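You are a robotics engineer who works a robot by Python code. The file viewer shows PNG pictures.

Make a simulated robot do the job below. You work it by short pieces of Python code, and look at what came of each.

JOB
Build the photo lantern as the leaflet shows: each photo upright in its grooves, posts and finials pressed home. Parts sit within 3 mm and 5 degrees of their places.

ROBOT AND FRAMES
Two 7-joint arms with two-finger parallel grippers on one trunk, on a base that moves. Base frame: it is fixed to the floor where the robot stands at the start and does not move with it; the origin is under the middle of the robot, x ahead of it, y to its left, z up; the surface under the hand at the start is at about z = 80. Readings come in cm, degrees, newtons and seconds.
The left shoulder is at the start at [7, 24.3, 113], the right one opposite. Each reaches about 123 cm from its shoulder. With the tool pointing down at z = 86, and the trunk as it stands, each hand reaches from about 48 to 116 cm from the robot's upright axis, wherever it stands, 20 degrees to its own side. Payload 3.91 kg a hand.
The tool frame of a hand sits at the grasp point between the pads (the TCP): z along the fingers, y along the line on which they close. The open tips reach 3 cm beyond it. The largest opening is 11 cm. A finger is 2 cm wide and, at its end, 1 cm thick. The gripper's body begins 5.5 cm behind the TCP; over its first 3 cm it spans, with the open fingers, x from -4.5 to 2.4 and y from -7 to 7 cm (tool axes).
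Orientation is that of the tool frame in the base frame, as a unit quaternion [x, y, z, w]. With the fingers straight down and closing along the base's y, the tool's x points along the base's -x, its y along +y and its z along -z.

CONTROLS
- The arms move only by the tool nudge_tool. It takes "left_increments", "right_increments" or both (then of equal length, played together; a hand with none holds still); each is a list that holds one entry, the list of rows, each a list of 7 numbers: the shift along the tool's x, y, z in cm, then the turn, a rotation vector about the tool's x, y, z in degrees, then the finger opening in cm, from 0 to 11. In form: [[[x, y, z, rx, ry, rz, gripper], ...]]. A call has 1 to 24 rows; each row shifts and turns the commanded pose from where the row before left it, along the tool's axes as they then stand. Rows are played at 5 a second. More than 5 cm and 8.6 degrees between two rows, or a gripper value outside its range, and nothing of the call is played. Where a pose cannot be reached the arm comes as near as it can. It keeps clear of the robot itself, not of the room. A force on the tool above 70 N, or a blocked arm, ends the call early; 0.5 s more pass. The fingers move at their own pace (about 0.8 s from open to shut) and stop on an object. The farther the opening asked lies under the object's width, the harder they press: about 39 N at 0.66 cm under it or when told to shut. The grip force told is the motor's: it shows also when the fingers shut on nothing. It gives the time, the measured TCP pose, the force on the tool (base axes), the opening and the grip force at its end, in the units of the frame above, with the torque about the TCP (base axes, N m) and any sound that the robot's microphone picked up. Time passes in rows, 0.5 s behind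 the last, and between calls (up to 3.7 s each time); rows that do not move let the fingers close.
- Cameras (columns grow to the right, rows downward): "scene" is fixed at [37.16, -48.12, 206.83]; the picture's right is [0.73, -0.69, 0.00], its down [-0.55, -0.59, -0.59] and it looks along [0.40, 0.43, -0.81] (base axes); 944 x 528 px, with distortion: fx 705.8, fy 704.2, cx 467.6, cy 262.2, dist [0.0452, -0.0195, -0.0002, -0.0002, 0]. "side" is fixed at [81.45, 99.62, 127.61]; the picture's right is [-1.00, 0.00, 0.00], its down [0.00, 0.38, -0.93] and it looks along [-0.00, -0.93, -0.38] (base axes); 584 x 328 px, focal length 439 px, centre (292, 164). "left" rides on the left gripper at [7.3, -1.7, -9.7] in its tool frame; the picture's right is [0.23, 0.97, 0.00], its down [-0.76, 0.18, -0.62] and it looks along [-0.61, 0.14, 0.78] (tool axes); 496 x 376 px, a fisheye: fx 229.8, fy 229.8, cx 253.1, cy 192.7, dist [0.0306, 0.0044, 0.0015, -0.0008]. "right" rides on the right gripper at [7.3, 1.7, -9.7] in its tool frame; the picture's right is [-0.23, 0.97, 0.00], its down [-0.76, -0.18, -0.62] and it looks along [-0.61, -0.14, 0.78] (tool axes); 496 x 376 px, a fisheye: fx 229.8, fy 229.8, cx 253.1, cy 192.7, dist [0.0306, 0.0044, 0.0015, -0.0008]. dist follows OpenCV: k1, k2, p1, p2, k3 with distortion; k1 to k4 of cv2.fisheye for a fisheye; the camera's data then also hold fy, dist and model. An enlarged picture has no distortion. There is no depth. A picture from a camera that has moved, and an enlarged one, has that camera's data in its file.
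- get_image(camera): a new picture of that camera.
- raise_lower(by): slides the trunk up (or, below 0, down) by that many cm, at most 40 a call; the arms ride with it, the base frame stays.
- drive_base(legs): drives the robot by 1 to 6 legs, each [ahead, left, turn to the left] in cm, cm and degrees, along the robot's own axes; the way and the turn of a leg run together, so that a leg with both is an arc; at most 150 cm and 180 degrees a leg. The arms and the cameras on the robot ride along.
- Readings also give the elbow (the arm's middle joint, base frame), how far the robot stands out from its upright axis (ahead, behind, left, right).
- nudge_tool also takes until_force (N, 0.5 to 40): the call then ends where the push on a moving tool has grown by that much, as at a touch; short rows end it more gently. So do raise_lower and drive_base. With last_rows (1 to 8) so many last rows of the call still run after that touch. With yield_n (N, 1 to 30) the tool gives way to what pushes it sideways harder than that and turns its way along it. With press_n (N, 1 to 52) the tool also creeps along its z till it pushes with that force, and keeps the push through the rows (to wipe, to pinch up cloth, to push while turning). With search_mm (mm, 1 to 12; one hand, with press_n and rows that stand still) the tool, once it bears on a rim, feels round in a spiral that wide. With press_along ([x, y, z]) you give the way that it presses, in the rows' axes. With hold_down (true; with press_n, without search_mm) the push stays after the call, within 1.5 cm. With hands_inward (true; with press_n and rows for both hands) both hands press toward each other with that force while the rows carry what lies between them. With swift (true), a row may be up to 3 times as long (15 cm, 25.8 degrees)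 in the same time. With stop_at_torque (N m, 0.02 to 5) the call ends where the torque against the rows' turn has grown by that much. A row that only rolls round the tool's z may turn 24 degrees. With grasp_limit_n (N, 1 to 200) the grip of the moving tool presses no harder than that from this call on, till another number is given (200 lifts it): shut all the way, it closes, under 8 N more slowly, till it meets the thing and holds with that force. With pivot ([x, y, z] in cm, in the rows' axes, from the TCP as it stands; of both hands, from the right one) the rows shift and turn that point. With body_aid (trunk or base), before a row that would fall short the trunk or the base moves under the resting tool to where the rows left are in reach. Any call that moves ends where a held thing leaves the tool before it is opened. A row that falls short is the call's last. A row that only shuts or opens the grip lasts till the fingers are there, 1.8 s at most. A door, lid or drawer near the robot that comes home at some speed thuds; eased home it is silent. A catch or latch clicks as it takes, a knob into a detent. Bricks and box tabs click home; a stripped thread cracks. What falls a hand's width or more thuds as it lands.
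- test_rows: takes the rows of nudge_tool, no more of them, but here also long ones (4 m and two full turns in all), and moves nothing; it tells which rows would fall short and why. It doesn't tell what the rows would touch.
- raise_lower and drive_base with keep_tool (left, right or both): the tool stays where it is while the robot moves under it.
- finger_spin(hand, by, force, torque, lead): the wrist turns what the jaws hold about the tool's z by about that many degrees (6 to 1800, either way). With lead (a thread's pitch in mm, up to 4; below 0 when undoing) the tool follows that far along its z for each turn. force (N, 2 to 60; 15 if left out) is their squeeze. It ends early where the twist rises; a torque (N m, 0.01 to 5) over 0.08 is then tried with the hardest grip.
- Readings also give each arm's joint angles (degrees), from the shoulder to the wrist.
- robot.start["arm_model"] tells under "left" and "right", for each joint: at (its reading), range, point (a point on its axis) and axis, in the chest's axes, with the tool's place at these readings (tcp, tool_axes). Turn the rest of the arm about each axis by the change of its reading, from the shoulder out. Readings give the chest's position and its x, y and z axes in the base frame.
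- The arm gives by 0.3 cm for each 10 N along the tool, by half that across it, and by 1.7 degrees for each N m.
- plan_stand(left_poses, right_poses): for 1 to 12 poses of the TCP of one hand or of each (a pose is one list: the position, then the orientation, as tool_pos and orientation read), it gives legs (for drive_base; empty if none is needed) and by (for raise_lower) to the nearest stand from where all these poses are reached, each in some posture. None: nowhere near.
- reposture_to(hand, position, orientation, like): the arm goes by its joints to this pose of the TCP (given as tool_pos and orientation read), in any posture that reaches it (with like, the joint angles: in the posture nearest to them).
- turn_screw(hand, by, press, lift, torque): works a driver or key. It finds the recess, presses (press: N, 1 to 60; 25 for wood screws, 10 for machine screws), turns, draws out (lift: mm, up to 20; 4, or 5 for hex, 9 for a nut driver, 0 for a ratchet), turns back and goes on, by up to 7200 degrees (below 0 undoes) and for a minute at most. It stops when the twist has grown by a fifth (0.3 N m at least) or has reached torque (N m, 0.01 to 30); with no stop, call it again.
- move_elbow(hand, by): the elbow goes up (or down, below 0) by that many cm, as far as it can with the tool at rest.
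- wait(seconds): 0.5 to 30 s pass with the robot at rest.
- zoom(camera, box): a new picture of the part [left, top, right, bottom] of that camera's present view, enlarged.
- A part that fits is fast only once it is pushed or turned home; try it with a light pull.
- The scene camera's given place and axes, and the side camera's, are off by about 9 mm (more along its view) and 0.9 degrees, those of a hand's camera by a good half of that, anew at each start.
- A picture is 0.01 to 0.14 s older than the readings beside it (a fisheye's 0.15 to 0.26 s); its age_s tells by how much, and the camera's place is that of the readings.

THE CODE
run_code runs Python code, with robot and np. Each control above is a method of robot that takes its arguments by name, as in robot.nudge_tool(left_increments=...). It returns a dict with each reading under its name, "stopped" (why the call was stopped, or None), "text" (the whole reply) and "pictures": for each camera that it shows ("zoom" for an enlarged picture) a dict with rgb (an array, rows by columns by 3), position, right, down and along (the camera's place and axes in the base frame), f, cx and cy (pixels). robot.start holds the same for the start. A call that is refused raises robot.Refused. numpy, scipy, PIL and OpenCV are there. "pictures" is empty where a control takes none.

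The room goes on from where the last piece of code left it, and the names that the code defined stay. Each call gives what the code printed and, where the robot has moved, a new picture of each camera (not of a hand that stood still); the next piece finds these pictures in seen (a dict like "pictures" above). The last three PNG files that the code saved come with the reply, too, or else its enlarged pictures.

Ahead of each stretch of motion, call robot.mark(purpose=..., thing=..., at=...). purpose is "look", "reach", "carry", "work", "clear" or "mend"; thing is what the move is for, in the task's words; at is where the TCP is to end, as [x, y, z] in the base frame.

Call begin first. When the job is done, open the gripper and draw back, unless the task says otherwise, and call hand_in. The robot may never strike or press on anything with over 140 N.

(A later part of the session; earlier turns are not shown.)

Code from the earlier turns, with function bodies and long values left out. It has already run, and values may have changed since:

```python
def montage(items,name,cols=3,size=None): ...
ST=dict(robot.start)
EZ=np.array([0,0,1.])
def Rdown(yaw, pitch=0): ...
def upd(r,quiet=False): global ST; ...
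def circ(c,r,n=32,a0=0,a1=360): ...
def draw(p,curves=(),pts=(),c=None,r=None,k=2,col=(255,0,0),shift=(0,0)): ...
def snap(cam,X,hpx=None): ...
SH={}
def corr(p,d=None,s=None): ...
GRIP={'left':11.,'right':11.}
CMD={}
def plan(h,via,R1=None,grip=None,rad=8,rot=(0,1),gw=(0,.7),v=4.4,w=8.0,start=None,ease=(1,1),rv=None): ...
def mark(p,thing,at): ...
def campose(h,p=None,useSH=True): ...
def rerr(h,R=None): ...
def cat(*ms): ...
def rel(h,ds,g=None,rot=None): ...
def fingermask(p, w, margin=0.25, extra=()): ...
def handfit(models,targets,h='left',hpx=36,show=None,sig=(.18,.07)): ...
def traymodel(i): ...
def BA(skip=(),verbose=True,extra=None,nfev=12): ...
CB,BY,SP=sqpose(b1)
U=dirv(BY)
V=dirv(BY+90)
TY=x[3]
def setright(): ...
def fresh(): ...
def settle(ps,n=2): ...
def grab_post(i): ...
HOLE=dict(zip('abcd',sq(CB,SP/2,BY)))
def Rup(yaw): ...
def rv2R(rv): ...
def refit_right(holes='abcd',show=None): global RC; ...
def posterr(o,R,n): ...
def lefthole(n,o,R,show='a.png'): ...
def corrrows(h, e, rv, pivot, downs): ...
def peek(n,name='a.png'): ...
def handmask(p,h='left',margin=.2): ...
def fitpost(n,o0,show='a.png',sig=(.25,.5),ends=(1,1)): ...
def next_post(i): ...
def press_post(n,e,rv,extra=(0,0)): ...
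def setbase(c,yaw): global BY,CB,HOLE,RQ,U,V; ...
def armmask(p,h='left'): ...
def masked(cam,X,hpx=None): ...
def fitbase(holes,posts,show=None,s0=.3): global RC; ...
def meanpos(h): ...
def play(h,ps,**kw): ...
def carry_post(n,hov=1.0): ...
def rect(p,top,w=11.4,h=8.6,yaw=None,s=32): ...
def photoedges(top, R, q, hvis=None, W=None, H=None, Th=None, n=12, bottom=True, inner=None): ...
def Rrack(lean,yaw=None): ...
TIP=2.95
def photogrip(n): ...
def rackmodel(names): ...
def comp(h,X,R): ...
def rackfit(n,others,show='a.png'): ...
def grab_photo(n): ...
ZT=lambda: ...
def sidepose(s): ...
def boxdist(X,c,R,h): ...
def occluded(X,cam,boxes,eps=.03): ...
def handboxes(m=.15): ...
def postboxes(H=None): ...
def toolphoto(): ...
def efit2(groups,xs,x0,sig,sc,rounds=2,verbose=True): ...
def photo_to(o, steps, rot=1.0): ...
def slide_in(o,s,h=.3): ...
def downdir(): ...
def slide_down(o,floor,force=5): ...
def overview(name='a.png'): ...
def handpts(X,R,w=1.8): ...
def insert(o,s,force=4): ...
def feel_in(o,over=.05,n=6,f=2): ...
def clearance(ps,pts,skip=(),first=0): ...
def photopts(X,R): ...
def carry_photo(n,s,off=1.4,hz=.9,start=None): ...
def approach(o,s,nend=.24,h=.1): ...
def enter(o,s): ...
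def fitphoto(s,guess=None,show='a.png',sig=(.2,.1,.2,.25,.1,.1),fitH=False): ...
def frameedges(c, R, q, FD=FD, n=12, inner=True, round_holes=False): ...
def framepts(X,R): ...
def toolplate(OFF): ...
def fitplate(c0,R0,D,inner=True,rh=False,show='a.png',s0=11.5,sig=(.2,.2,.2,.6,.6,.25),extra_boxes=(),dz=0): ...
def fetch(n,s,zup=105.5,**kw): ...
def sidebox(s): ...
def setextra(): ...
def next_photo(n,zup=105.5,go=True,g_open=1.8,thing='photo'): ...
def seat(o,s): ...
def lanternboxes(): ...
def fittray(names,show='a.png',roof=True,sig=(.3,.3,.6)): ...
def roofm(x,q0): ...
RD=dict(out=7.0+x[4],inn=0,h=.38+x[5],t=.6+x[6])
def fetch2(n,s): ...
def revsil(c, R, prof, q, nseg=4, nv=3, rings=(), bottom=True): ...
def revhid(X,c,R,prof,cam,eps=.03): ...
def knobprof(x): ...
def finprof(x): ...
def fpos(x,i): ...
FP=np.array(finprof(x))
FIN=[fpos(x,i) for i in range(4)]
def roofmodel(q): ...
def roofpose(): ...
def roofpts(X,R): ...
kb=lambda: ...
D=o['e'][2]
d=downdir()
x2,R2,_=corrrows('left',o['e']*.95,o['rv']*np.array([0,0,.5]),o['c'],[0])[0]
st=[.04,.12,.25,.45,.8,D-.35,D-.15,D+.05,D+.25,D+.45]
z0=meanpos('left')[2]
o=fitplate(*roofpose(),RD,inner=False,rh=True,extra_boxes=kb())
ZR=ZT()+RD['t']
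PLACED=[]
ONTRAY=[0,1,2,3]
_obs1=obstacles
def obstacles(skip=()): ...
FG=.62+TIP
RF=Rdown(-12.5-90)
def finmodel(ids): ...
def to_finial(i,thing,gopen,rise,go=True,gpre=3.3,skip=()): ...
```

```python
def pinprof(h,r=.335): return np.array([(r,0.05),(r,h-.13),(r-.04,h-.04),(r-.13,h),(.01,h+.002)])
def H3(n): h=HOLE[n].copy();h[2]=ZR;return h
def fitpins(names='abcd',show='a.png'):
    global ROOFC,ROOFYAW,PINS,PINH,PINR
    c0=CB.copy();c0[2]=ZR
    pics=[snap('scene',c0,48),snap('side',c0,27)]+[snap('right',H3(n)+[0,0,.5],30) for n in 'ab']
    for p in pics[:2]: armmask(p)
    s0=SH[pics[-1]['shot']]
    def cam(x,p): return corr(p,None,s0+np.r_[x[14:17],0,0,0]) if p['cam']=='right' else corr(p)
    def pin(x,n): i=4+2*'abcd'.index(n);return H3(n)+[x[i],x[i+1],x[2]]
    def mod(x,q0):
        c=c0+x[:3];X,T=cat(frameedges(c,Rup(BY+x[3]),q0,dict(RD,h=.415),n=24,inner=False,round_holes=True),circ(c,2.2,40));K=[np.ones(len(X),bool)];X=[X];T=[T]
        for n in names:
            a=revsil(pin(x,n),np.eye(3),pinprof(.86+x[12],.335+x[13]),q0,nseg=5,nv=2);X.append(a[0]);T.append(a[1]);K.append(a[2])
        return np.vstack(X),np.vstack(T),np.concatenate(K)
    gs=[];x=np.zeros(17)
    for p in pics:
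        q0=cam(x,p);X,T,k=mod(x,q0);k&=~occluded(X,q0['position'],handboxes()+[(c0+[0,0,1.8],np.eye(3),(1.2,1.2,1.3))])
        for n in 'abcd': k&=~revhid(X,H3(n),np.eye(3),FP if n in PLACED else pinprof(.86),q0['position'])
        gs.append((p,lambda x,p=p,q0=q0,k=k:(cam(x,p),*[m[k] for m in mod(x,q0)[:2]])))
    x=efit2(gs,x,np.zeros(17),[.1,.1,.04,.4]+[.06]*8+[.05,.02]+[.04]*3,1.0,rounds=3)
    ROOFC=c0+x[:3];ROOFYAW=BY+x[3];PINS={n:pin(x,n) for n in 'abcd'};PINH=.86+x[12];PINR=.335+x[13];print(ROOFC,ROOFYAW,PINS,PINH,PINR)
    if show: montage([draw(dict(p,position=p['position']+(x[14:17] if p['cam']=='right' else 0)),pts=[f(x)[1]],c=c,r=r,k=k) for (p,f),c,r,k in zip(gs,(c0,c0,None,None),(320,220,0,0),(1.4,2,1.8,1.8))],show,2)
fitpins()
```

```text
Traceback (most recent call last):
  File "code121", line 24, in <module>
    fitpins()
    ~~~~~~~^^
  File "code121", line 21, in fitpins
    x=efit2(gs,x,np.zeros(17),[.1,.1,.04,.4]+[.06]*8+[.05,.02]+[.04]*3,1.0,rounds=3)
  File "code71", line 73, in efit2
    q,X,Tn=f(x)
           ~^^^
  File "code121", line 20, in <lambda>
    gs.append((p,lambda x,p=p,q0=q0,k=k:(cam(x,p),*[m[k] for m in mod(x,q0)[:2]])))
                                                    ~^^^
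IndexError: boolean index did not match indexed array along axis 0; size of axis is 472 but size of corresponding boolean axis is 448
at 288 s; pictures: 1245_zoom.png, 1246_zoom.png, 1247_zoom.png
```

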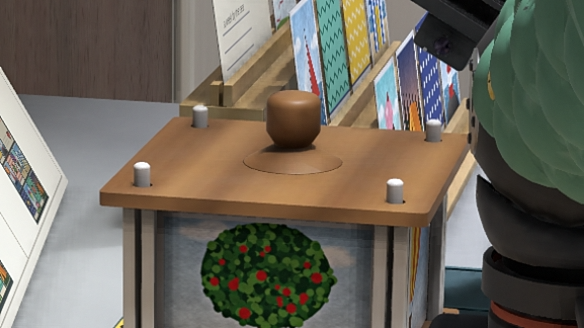

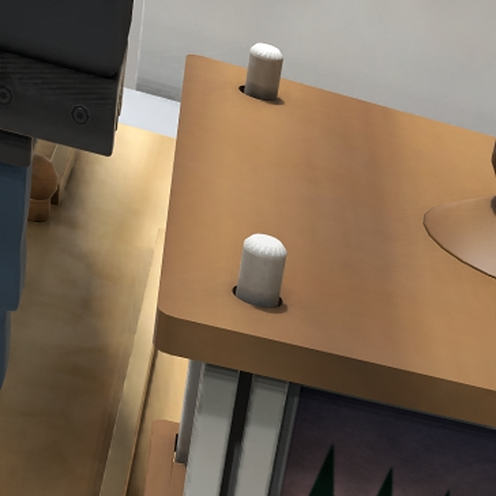

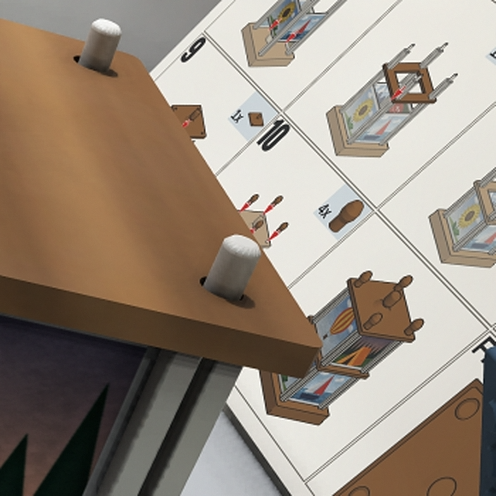

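```python
def rooflocal(c,y,q0,n=24):
    X,T=cat(frameedges(c,Rup(y),q0,RD,n=n,inner=False,round_holes=True),circ(c,2.2,40));return (X-c)@Rup(y),T@Rup(y)
def fitpins(names='abcd',show='a.png'):
    global ROOFC,ROOFYAW,PINS,PINH,PINR
    c0=CB.copy();c0[2]=ZR
    pics=[snap('scene',c0,48),snap('side',c0,27)]+[snap('right',H3(n)+[0,0,.5],30) for n in 'ab']
    armmask(pics[0])
    s0=SH[pics[-1]['shot']]
    def cam(x,p): return corr(p,None,s0+np.r_[x[14:17],0,0,0]) if p['cam']=='right' else corr(p)
    def pin(x,n): i=4+2*'abcd'.index(n);return H3(n)+[x[i],x[i+1],x[2]]
    def mod(x,q0,Lc):
        c=c0+x[:3];Rr=Rup(BY+x[3]);X=[c+Lc[0]@Rr.T];T=[Lc[1]@Rr.T];K=[np.ones(len(X[0]),bool)]
        for n in names:
            a=revsil(pin(x,n),np.eye(3),pinprof(.86+x[12],.335+x[13]),q0,nseg=5,nv=2);X.append(a[0]);T.append(a[1]);K.append(a[2])
        return np.vstack(X),np.vstack(T),np.concatenate(K)
    gs=[];x=np.zeros(17)
    for p in pics:
        q0=cam(x,p);Lc=rooflocal(c0,BY,q0);X,T,k=mod(x,q0,Lc);k&=~occluded(X,q0['position'],handboxes()+[(c0+[0,0,1.8],np.eye(3),(1.2,1.2,1.3))])
        for n in 'abcd': k&=~revhid(X,H3(n),np.eye(3),FP if n in PLACED else pinprof(.86),q0['position'])
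        gs.append((p,lambda x,p=p,q0=q0,k=k,Lc=Lc:(cam(x,p),*[m[k] for m in mod(x,q0,Lc)[:2]])))
    x=efit2(gs,x,np.zeros(17),[.1,.1,.04,.4]+[.06]*8+[.05,.02]+[.04]*3,1.0,rounds=3)
    ROOFC=c0+x[:3];ROOFYAW=BY+x[3];PINS={n:pin(x,n) for n in 'abcd'};PINH=.86+x[12];PINR=.335+x[13];print(ROOFC,ROOFYAW,PINS,PINH,PINR)
    if show: montage([draw(dict(p,position=p['position']+(x[14:17] if p['cam']=='right' else 0)),pts=[f(x)[1]],c=c,r=r,k=k) for (p,f),c,r,k in zip(gs,(c0,c0,None,None),(320,220,0,0),(1.4,2,1.8,1.8))],show,2)
fitpins()
```

```text
fit [-0.01, 0.04, 0.01, 0.26, -0.0, -0.0, -0.0, 0.02, 0.01, 0.02, 0.01, -0.01, 0.05, 0.01, -0.04, -0.07, -0.06] inl [('scene', 307, 0.97), ('side', 370, 0.95), ('right', 176, 0.95), ('right', 157, 0.87)]
[ 78.8  -15.13  98.64] -12.179794898959958 {'a': array([ 72.34, -19.3 ,  98.64]), 'b': array([ 82.93, -21.62,  98.64]), 'c': array([ 85.28, -11.02,  98.64]), 'd': array([74.69, -8.71, 98.64])} 0.9108941941583365 0.3411910608612714
at 288 s; pictures: a.png
```

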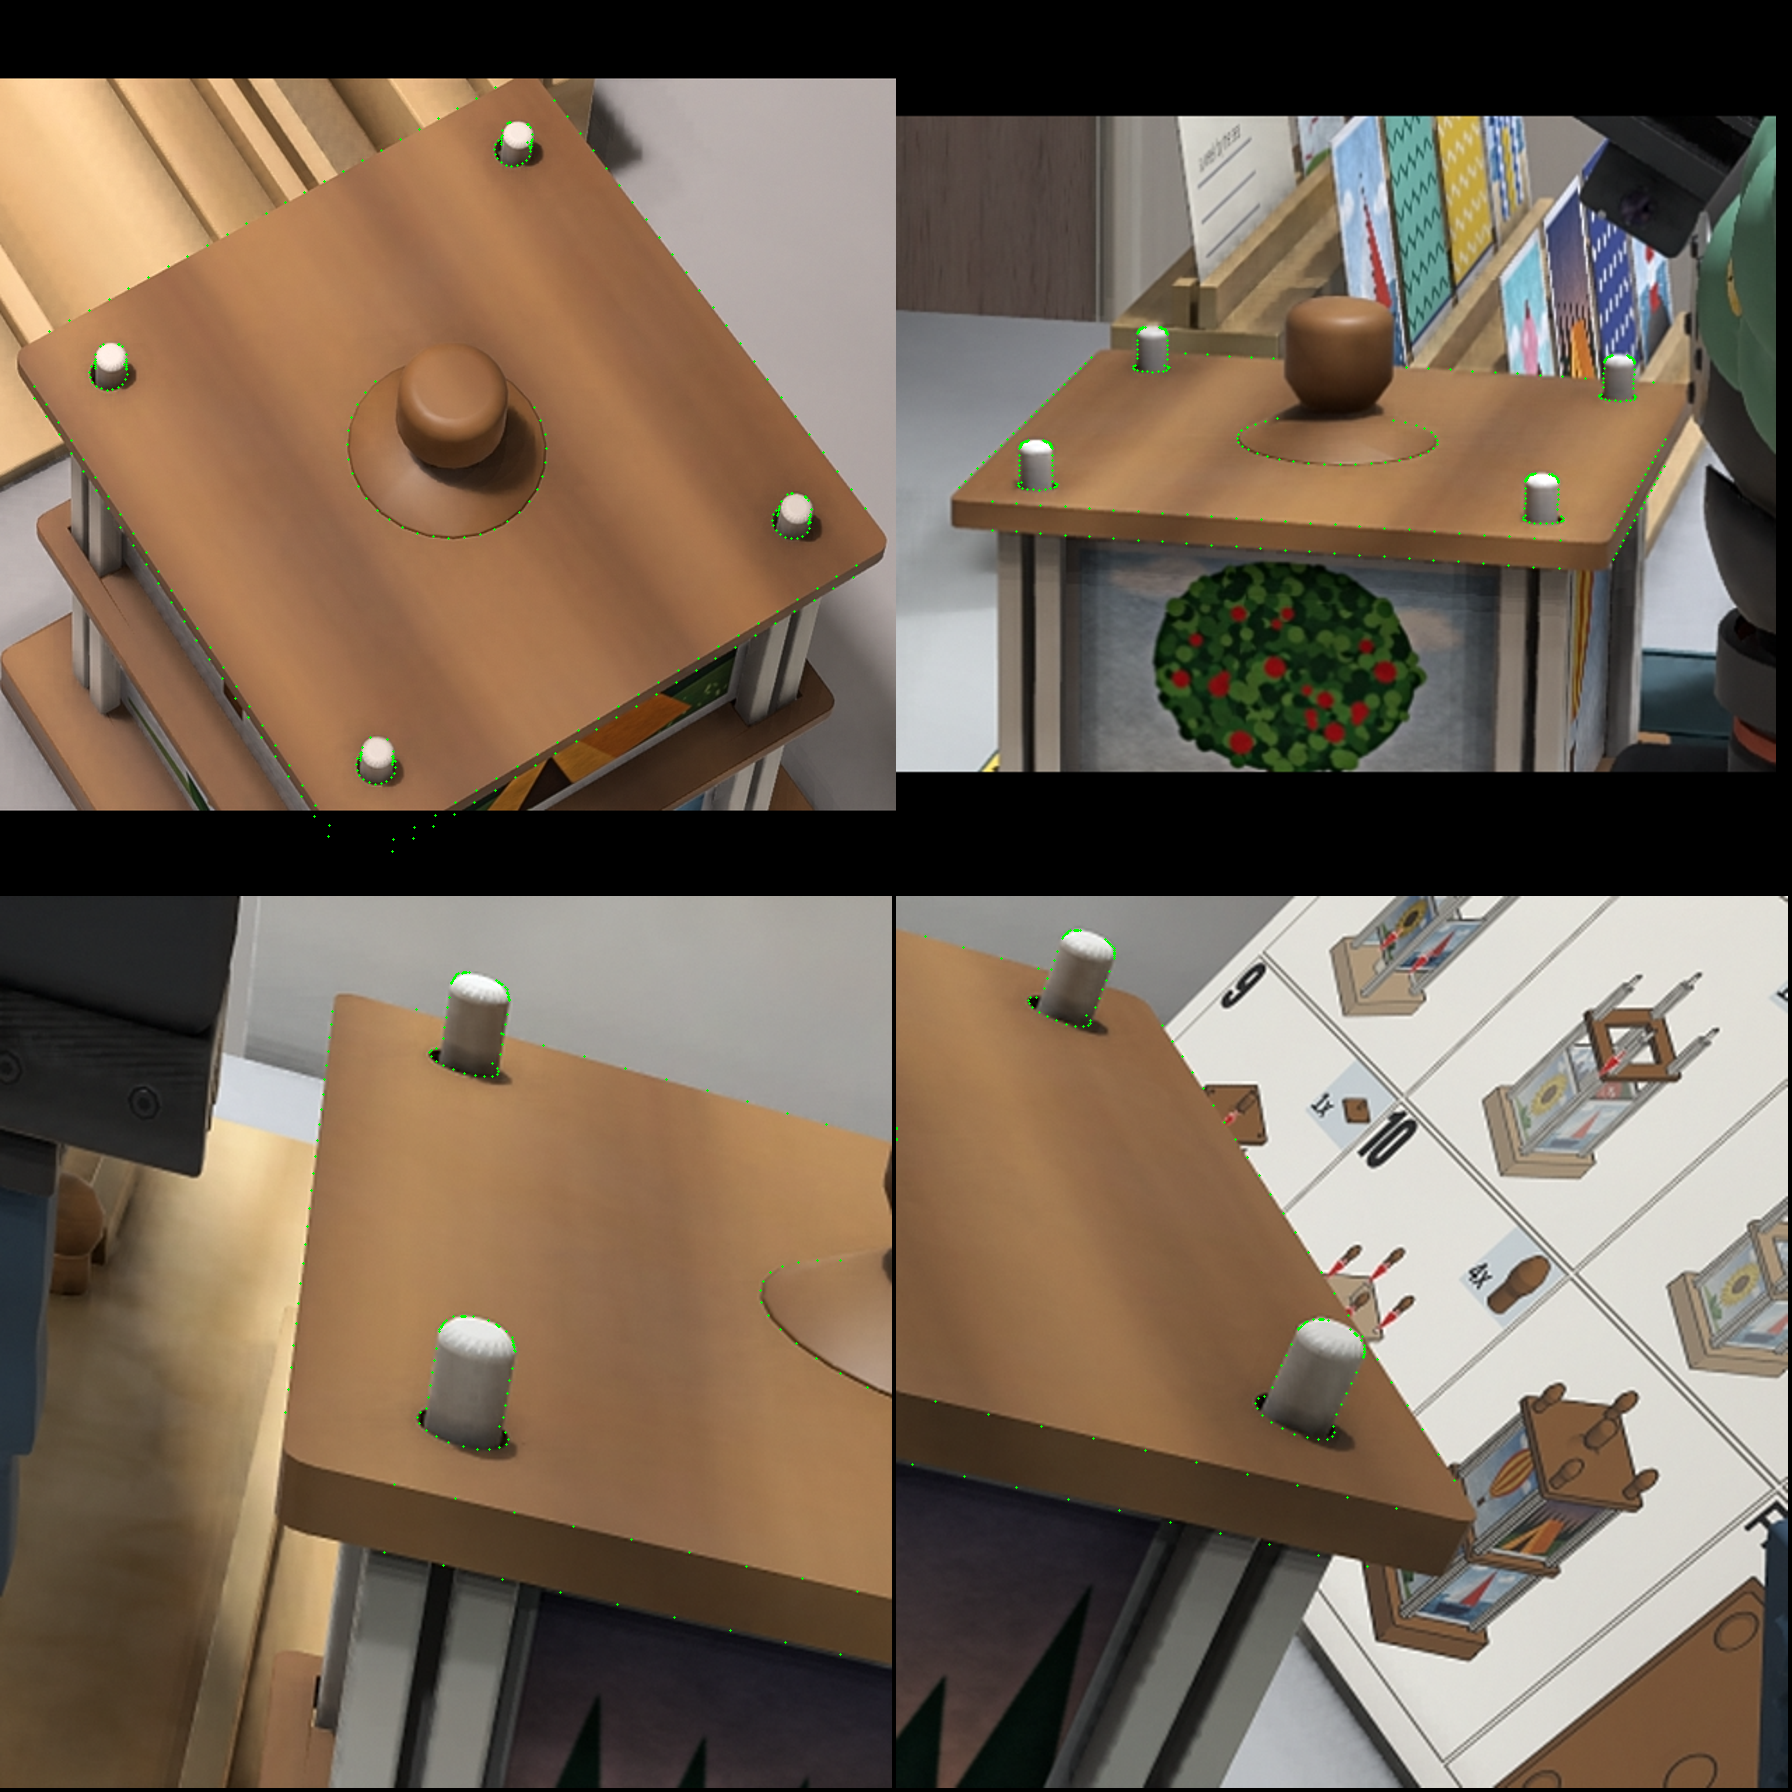

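```python
def finheld():
    xv,Rv=campose('left');return xv+Rv@FOFF,Rv@FREL
def finpts(X,R):
    g=[[a*r,b*r,z] for r,z in((.73,0),(1,1.7)) for a,b in((1,0),(-1,0),(0,1),(0,-1))];return np.vstack([X+(FOFF+np.array(g)@FREL.T)@R.T,handpts(X,R,2)])
def fitfin(n,show='a.png',sig=(.07,1.5),free=False):
    global FOFF,FREL,ROOFC,ROOFYAW,PINS
    key=('left',ST['clock']);SH.pop(key,None);f0,R0=finheld();tgt=(PINS[n]+f0+[0,0,2.2])/2
    pics=[snap('left',f0+[0,0,.8],34),snap('left',ROOFC+(PINS[n]-ROOFC)*.5,70),armmask(snap('scene',tgt*.6+ROOFC*.4,44)),snap('side',tgt*.6+ROOFC*.4,27),snap('right',tgt,30),snap('right',ROOFC,62)]
    for p in pics[:2]: fingermask(p,ST['left_grip_width'],margin=.12)
    cams=['left','scene','side','right'];s0={p['cam']:SH.get(p['shot'],np.zeros(6)) if p['cam']=='right' else np.zeros(6) for p in pics}
    def cam(x,p): i=9+3*cams.index(p['cam']);return corr(p,None,s0[p['cam']]+np.r_[x[i:i+3],0,0,0])
    def fin(x):
        Rt=rv2R([x[3],x[4],0]);m=f0+R0@[0,0,1.7];Rn=Rt@R0;return m+x[:3]+(0 if free else x[9:12])-Rn@[0,0,1.7],Rn
    def lan(x,X): return (X-ROOFC)@rv2R([0,0,x[7]]).T+ROOFC+[x[5],x[6],x[8]]
    def stat(q0):
        Lc=rooflocal(ROOFC,ROOFYAW,q0,n=20);X=[ROOFC+Lc[0]@Rup(ROOFYAW).T];T=[Lc[1]@Rup(ROOFYAW).T]
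        for m in 'abcd':
            if m in PLACED: continue
            a=revsil(PINS[m],np.eye(3),pinprof(PINH,PINR),q0,nseg=8 if m==n else 4,nv=2);X.append(a[0][a[2]]);T.append(a[1][a[2]])
        return np.vstack(X),np.vstack(T)
    fm=lambda x,q0:revsil(*fin(x),FP,q0,nseg=6,nv=4,rings=(0,1))
    sg=np.r_[[sig[0]]*3,[sig[1]]*2,.05,.05,.15,.02,[.15]*3,[.03]*6,[.06]*3];x=np.zeros(21)
    for rnd in range(2):
        SH[key]=np.r_[x[9:12],0,0,0];boxes=handboxes(.05)+[(ROOFC+[0,0,1.8],np.eye(3),(1.2,1.2,1.3))];SH.pop(key);gs=[]
        xh,Rh=campose('left');boxes.append((xh+Rh@[7.6,-1.8,-10.3],Rh,(2.2,2,2.2)))
        for p in pics:
            q0=cam(x,p);Xs,Ts=stat(q0);Xf,Tf,kf=fm(x,q0);X=np.vstack([lan(x,Xs),Xf]);k=np.r_[np.ones(len(Xs),bool),kf]
            k&=~occluded(X,q0['position'],boxes[:-1] if p['cam']=='left' else boxes)&~revhid(X,*fin(x),FP,q0['position'])
            for m in 'abcd': k&=~revhid(X,lan(x,PINS[m][None])[0],np.eye(3),FP if m in PLACED else pinprof(PINH),q0['position'])
            def f(y,p=p,q0=q0,Xs=Xs,Ts=Ts,k=k):
                Xf,Tf,_=fm(y,q0);return cam(y,p),np.vstack([lan(y,Xs),Xf])[k],np.vstack([Ts,Tf])[k]
            gs.append((p,f))
        x=efit2(gs,x,np.zeros(21),sg,1.0 if rnd==0 else .25,rounds=2,verbose=rnd==1)
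    SH[key]=np.r_[x[9:12],0,0,0];fb,Rn=fin(x);pn=lan(x,PINS[n][None])[0];e=fb-pn-[0,0,PINH];ax=Rn[:,2];rv=np.degrees(np.cross(EZ,ax))
    print('FINIAL u %.3f v %.3f above pin tip %.3f above roof %.3f | lean u %.2f v %.2f'%(e@U,e@V,e[2],e[2]+PINH,np.degrees(ax@U),np.degrees(ax@V)))
    if show:
        ims=[]
        for (p,f),cc,r,k in zip(gs,(None,None,tgt,tgt,None,None),(0,0,150,100,0,0),(1.2,1.2,2,3,1.2,1.2)):
            q,X,_=f(x);i=9+3*cams.index(p['cam']);pp=p if p['cam']=='left' else dict(p,position=p['position']+x[i:i+3])
            ims.append(draw(pp,pts=[X],c=cc,r=r,k=k))
        montage(ims,show,3)
    if not free: xv,Rv=campose('left');FOFF=Rv.T@(fb-xv);FREL=Rv.T@Rn
    return dict(e=e,rv=rv,c=fb,R=Rn,x=x)
def take_finial(i,n,h=.6):
    global FOFF,FREL
    g0=FIN[i]+[0,0,FG];g,Rg=comp('left',g0,RF)
    ps=plan('left',[g+[0,0,1.7],g],Rg,rad=1,v=1.7,rot=(0,.4))
    ps+=[(g,Rg,GRIP['left'])]+[(g,Rg,1.2)]*4
    play('left',ps)
    xv,Rv=handfit(finmodel([i]),[FIN[i]+[0,0,1.2]],hpx=34,show='b.png',sig=(.12,.05))
    FOFF=Rv.T@(FIN[i]-xv);FREL=Rv.T@Rup(0);print('in hand',FOFF);ONTRAY.remove(i)
    x,R=CMD['left'];t=x+PINS[n]+[0,0,PINH+h]-FIN[i]
    zt=ZR+(4.2 if n in 'ab' else 3.4)+FG;up=x.copy();up[2]=zt;ov=t.copy();ov[2]=zt
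    ps=plan('left',[up,ov,t],R,rad=[9,1.9],ease=(1.6,1.2))
    clearance([(x,R,0)]+ps,finpts,['pin'+n],first=2)
    mark('carry','finial',t-[0,0,PINH+h])
    play('left',settle(ps))
    return fitfin(n)
o=take_finial(3,'c')
```

```text
left t=290.8 pos [68.94  6.43 84.29] F [-1.4 -0.6 -0.6] T [ 0.01 -0.04  0.03] w 1.85 gf 39.1 q [  82.   36. -113.  121.   67.  -70.  -12.] err [-0.21 -0.07  0.05] [ 0.27 -0.15 -0.21]
fit [0.048, -0.002, -0.002, 0.001, -0.003, 0.001] sd [0.015, 0.037, 0.061, 0.049, 0.05, 0.05] inl [('left', 33, 0.79)]
in hand [ 0.09 -0.03  3.47]
t2 1.9 t2 5.6 t2 9.6 roof 10.4 roof 8.6 roof 6.8 roof 5.0 roof 3.7 roof 3.5 roof 2.4 roof 1.5
left t=294.7 pos [ 85.16 -11.08 103.7 ] F [ 0.6 -0.2  0.2] T [ 0.   -0.03 -0.02] w 1.85 gf 39.3 q [  93.   18. -101.   99.   90.  -79.  -21.] err [-0.18 -0.06  0.09] [ 0.19 -0.06 -0.33]
fit [-0.0, 0.02, -0.05, -0.98, 0.14, 0.0, 0.02, 0.0, 0.0, 0.03, -0.05, 0.01, 0.0, 0.01, 0.01, -0.01, 0.01, -0.01, 0.02, -0.07, 0.0] inl [('left', 77, 0.58), ('left', 142, 0.76), ('scene', 199, 0.95), ('side', 426, 0.9), ('right', 193, 0.84), ('right', 430, 0.94)]
FINIAL u 0.032 v -0.135 above pin tip 0.605 above roof 1.516 | lean u 0.00 v 1.08
at 295 s; pictures: scene, left, side, b.png, a.png
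```

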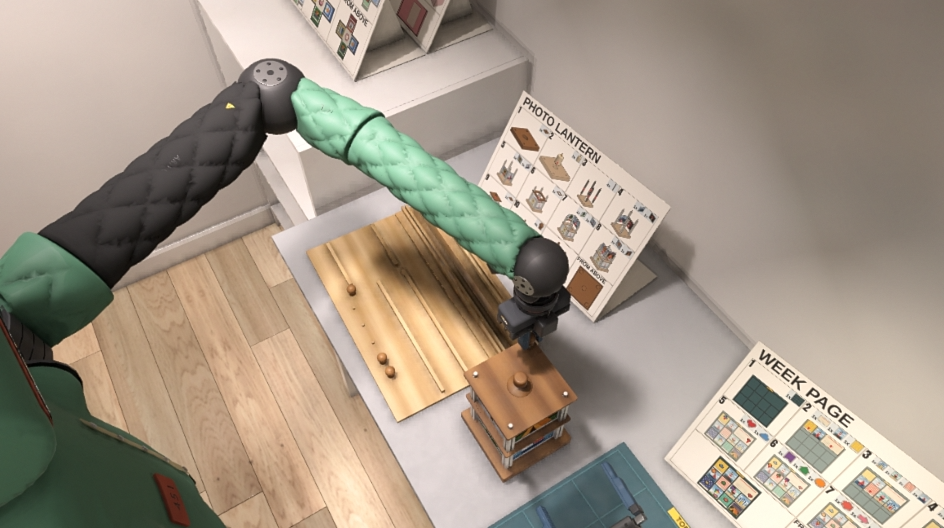

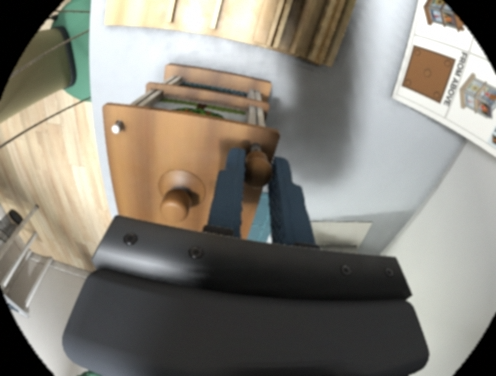

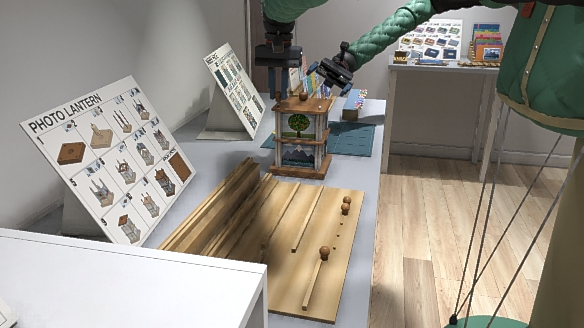

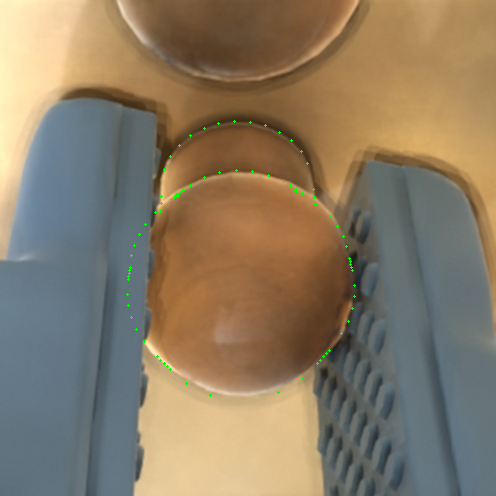

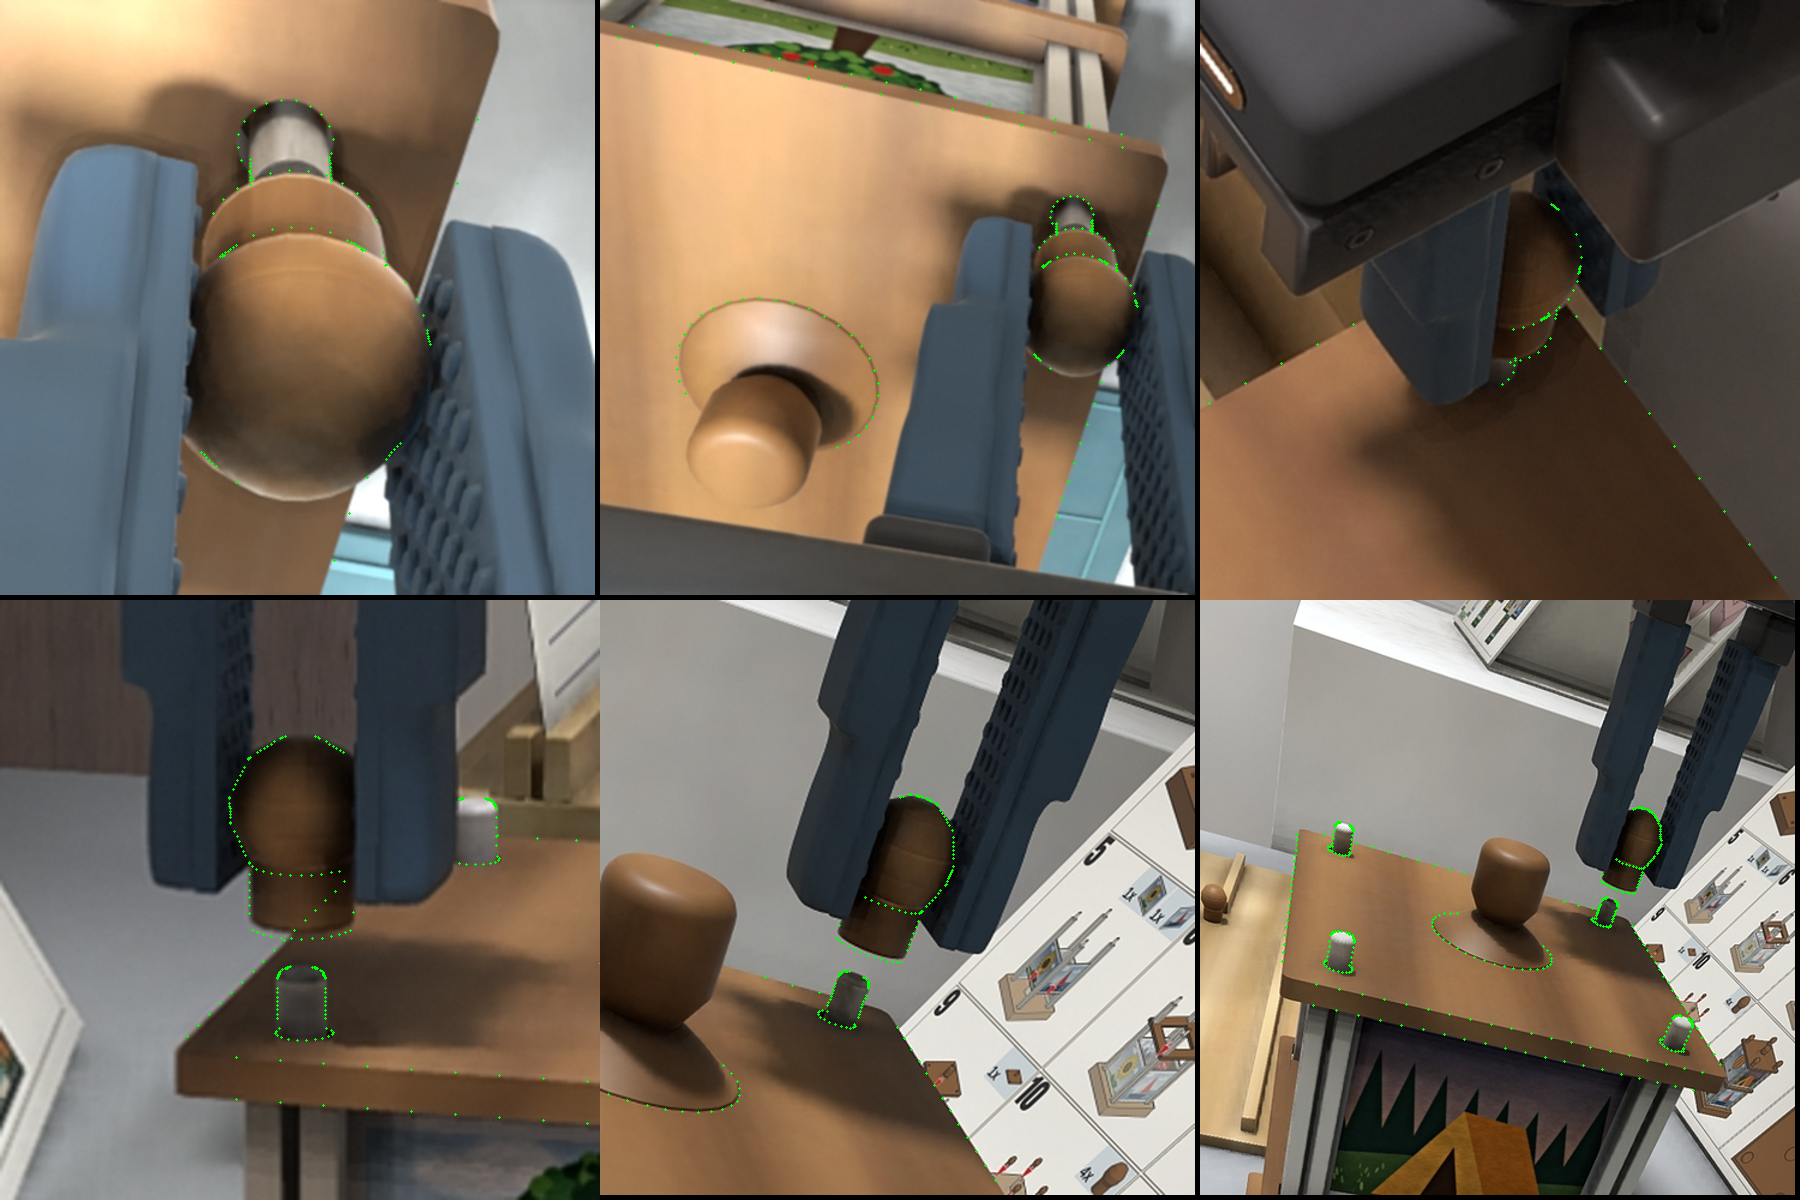

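```python
def fin_near(o,n,h=.1,k=.9):
    D=o['e'][2]-h
    play('left',corrrows('left',o['e']*k,np.zeros(3),o['c'],[D*.45,D*.85,D,D,D]))
    return fitfin(n,sig=(.04,1.))
o=fin_near(o,'c')
```

```text
left t=295.7 pos [ 85.32 -10.95 103.39] F [-0.1 -0.2  0.7] T [ 0.02 -0.02 -0.03] w 1.85 gf 39.3 q [  93.   18. -101.   99.   90.  -79.  -22.] err [-0.1  -0.04  0.25] [ 0.41 -0.16 -0.3 ]
fit [0.01, -0.01, -0.01, -0.02, 0.1, 0.0, 0.01, -0.02, 0.0, 0.05, 0.01, -0.07, 0.0, 0.01, 0.01, -0.01, 0.01, -0.01, 0.02, -0.08, 0.0] inl [('left', 59, 0.76), ('left', 120, 0.78), ('scene', 193, 0.96), ('side', 401, 0.89), ('right', 190, 0.86), ('right', 426, 0.93)]
FINIAL u 0.012 v 0.087 above pin tip 0.153 above roof 1.064 | lean u 0.04 v 0.89
at 296 s; pictures: scene, left, side, a.png
```

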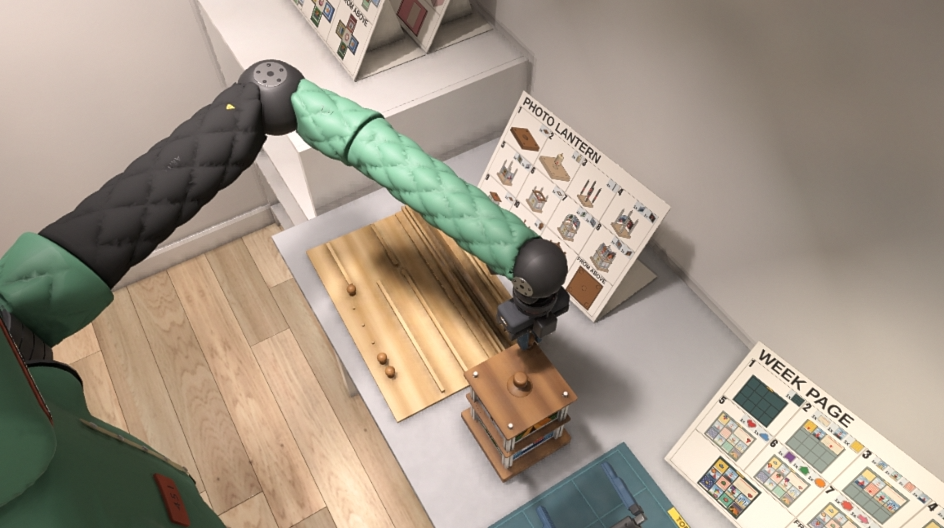

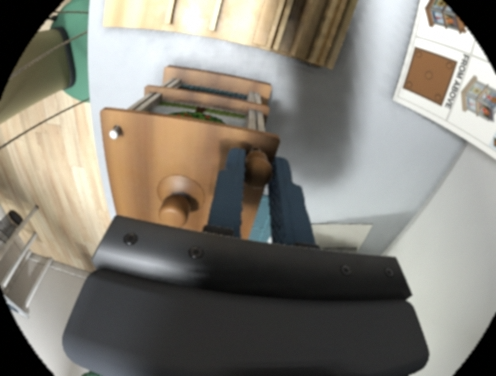

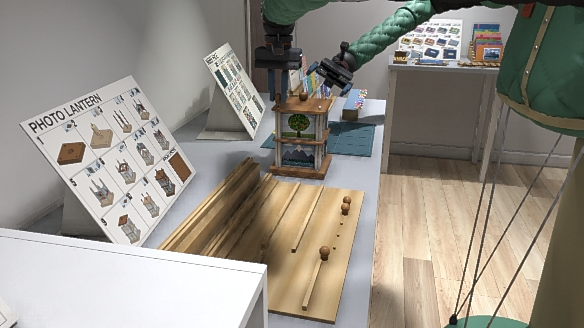

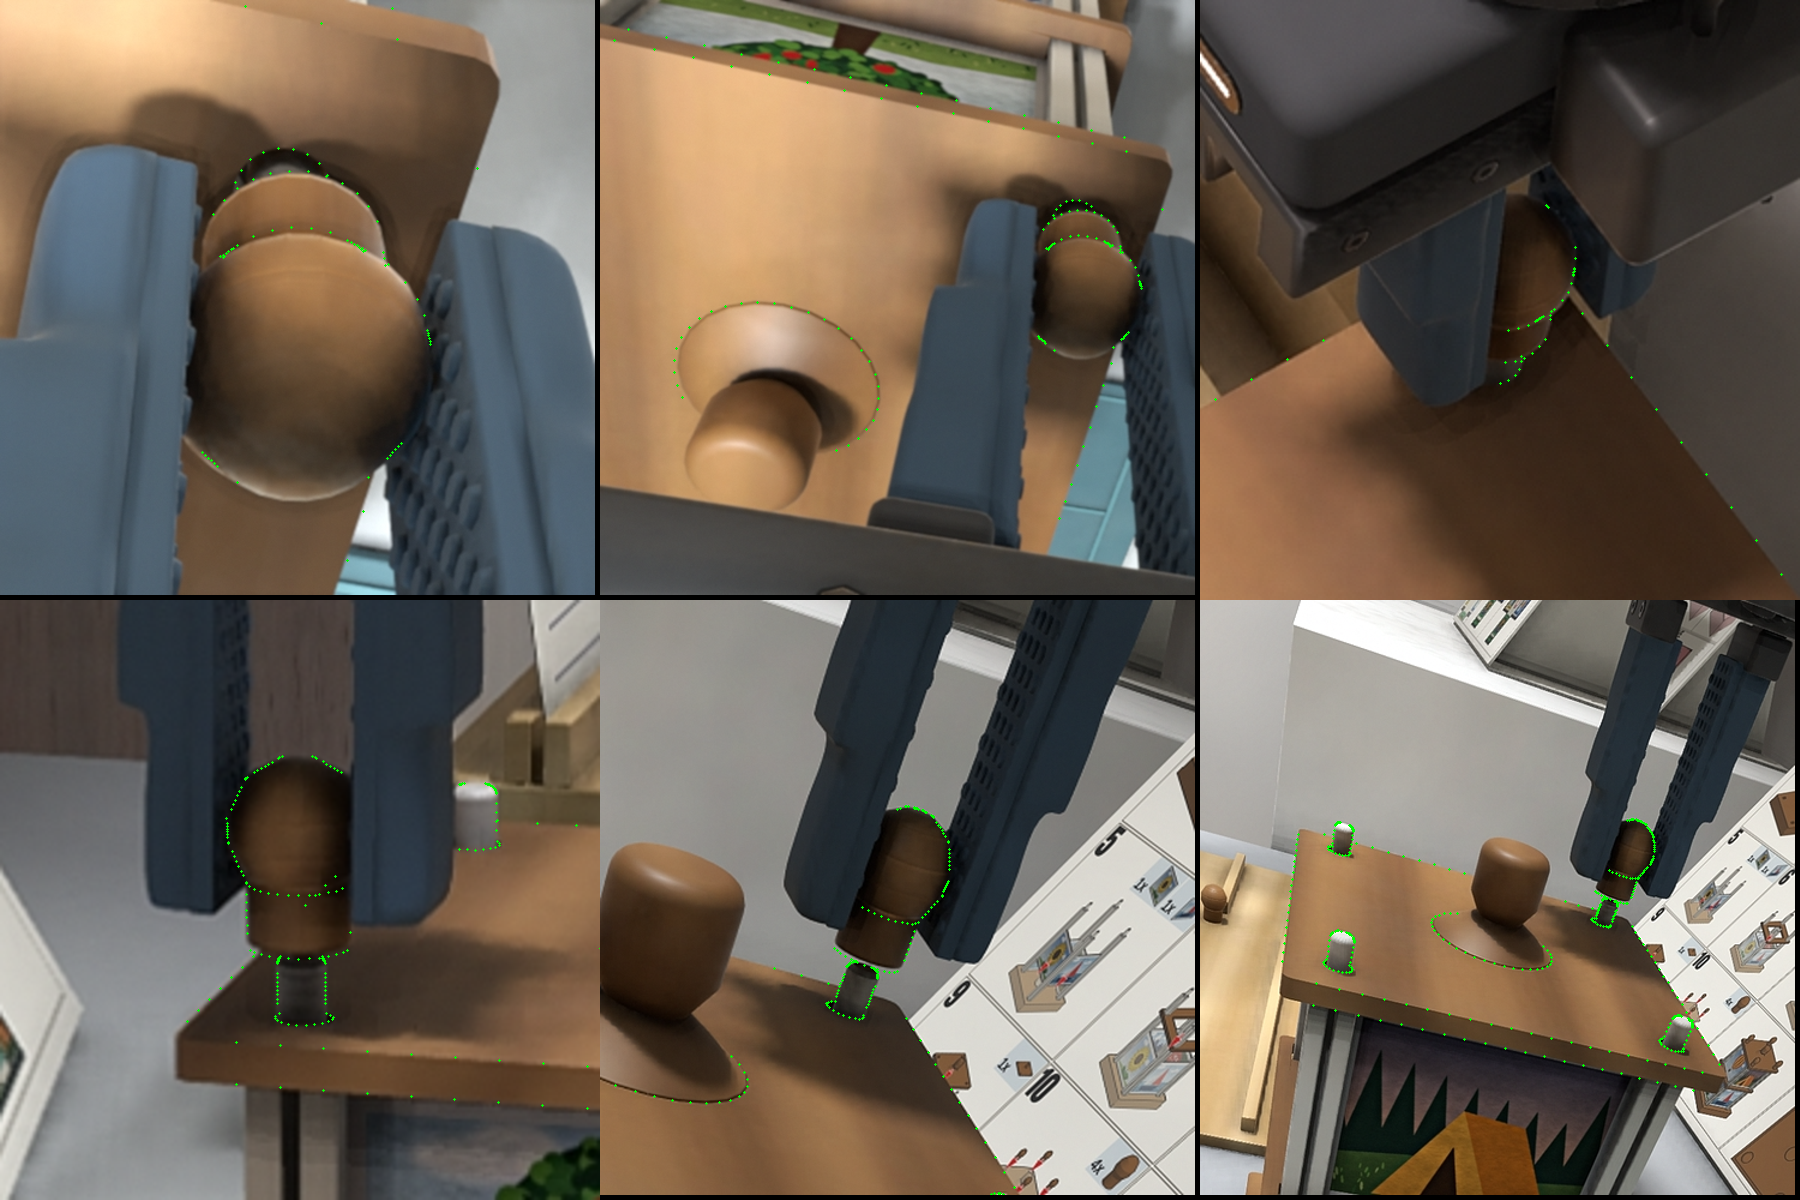

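```python
def fin_press(o,n,f=10,k=.85):
    D=o['e'][2]+PINH;d=downdir();x2,R2,_=corrrows('left',o['e']*k,np.zeros(3),o['c'],[0])[0];h=max(o['e'][2],.05)
    mark('work','finial',x2+D*d)
    st=[h*.3,h*.8,h+.1,h+.25,h+.42,h+.6,D-.15,D,D+.15,D+.3,D+.45,D+.6]
    z0=meanpos('left')[2]
    r=play('left',[(x2+s*d,R2,GRIP['left']) for s in st],until_force=f)
    print('went',z0-meanpos('left')[2],'of',D);print(r['text'][:900])
    return fitfin(n,sig=(.06,1.5))
o=fin_press(o,'c',f=7)
```

```text
left t=298.6 pos [ 85.11 -11.09 102.08] F [ 0.5 -1.   1.1] T [-0.01 -0.03  0.01] w 1.85 gf 39.4 q [  92.   18. -101.   99.   89.  -79.  -21.] err [-0.2  -0.04  0.69] [ 0.24 -0.13 -0.21]
  >> ['heard: snap', "stopped in row 12 (left hand): the force on the tool changed by as much as was asked; the commanded pose now lies on the row's line, as far along as the tool got"]
went 1.2237452669831441 of 1.0639933971901456
clock: 298.6
left_tool_pos: [85.11, -11.09, 102.08]
left_orientation: [0.78, 0.625, 0.005, 0.002]
left_wrist_force: [0.5, -1.0, 1.1]
left_ft_torque: [-0.01, -0.03, 0.01]
left_grip_width: 1.85
left_finger_force: 39.4
left_joint angles: [92.1, 17.8, -101.4, 99.1, 89.3, -78.9, -21.4]
left_elbow: [72.58, 37.36, 131.08]
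right_tool_pos: [70.6, -35.51, 100.73]
right_orientation: [0.485, 0.559, 0.629, -0.238]
right_wrist_force: [-0.3, 0.0, 0.9]
right_ft_torque: [-0.01, 0.0, -0.02]
right_grip_width: 10.98
right_finger_force: 0.1
right_joint angles: [29.7, 85.4, -60.0, 120.3, 5.1, 35.6, -152.3]
right_elbow: [25.41, -78.1, 124.35]
left joints allow a turn about the tool's z of: [150.0, -190.0]
trunk travel left (down, up): [-74.5, 19.5]
robot x, y, heading: [13.13, -0.03, -0.0]
stands out: [78.0, 27.0, 44.5, 86.9]
chest position: [14.14, -0.49, 130.01]
chest axes: [[1.0, 0.0001, -0.0081], [-0.0001,
fit [0.0, -0.03, -0.06, 0.04, 0.04, -0.01, 0.02, 0.15, 0.0, 0.03, -0.03, 0.01, 0.01, 0.01, 0.01, -0.01, 0.0, -0.01, 0.04, -0.07, -0.04] inl [('left', 52, 0.62), ('left', 107, 0.83), ('scene', 186, 0.95), ('side', 322, 0.89), ('right', 145, 0.87), ('right', 351, 0.9)]
FINIAL u 0.004 v -0.030 above pin tip -0.970 above roof -0.059 | lean u 0.08 v 1.03
at 299 s; pictures: scene, left, side, a.png
```

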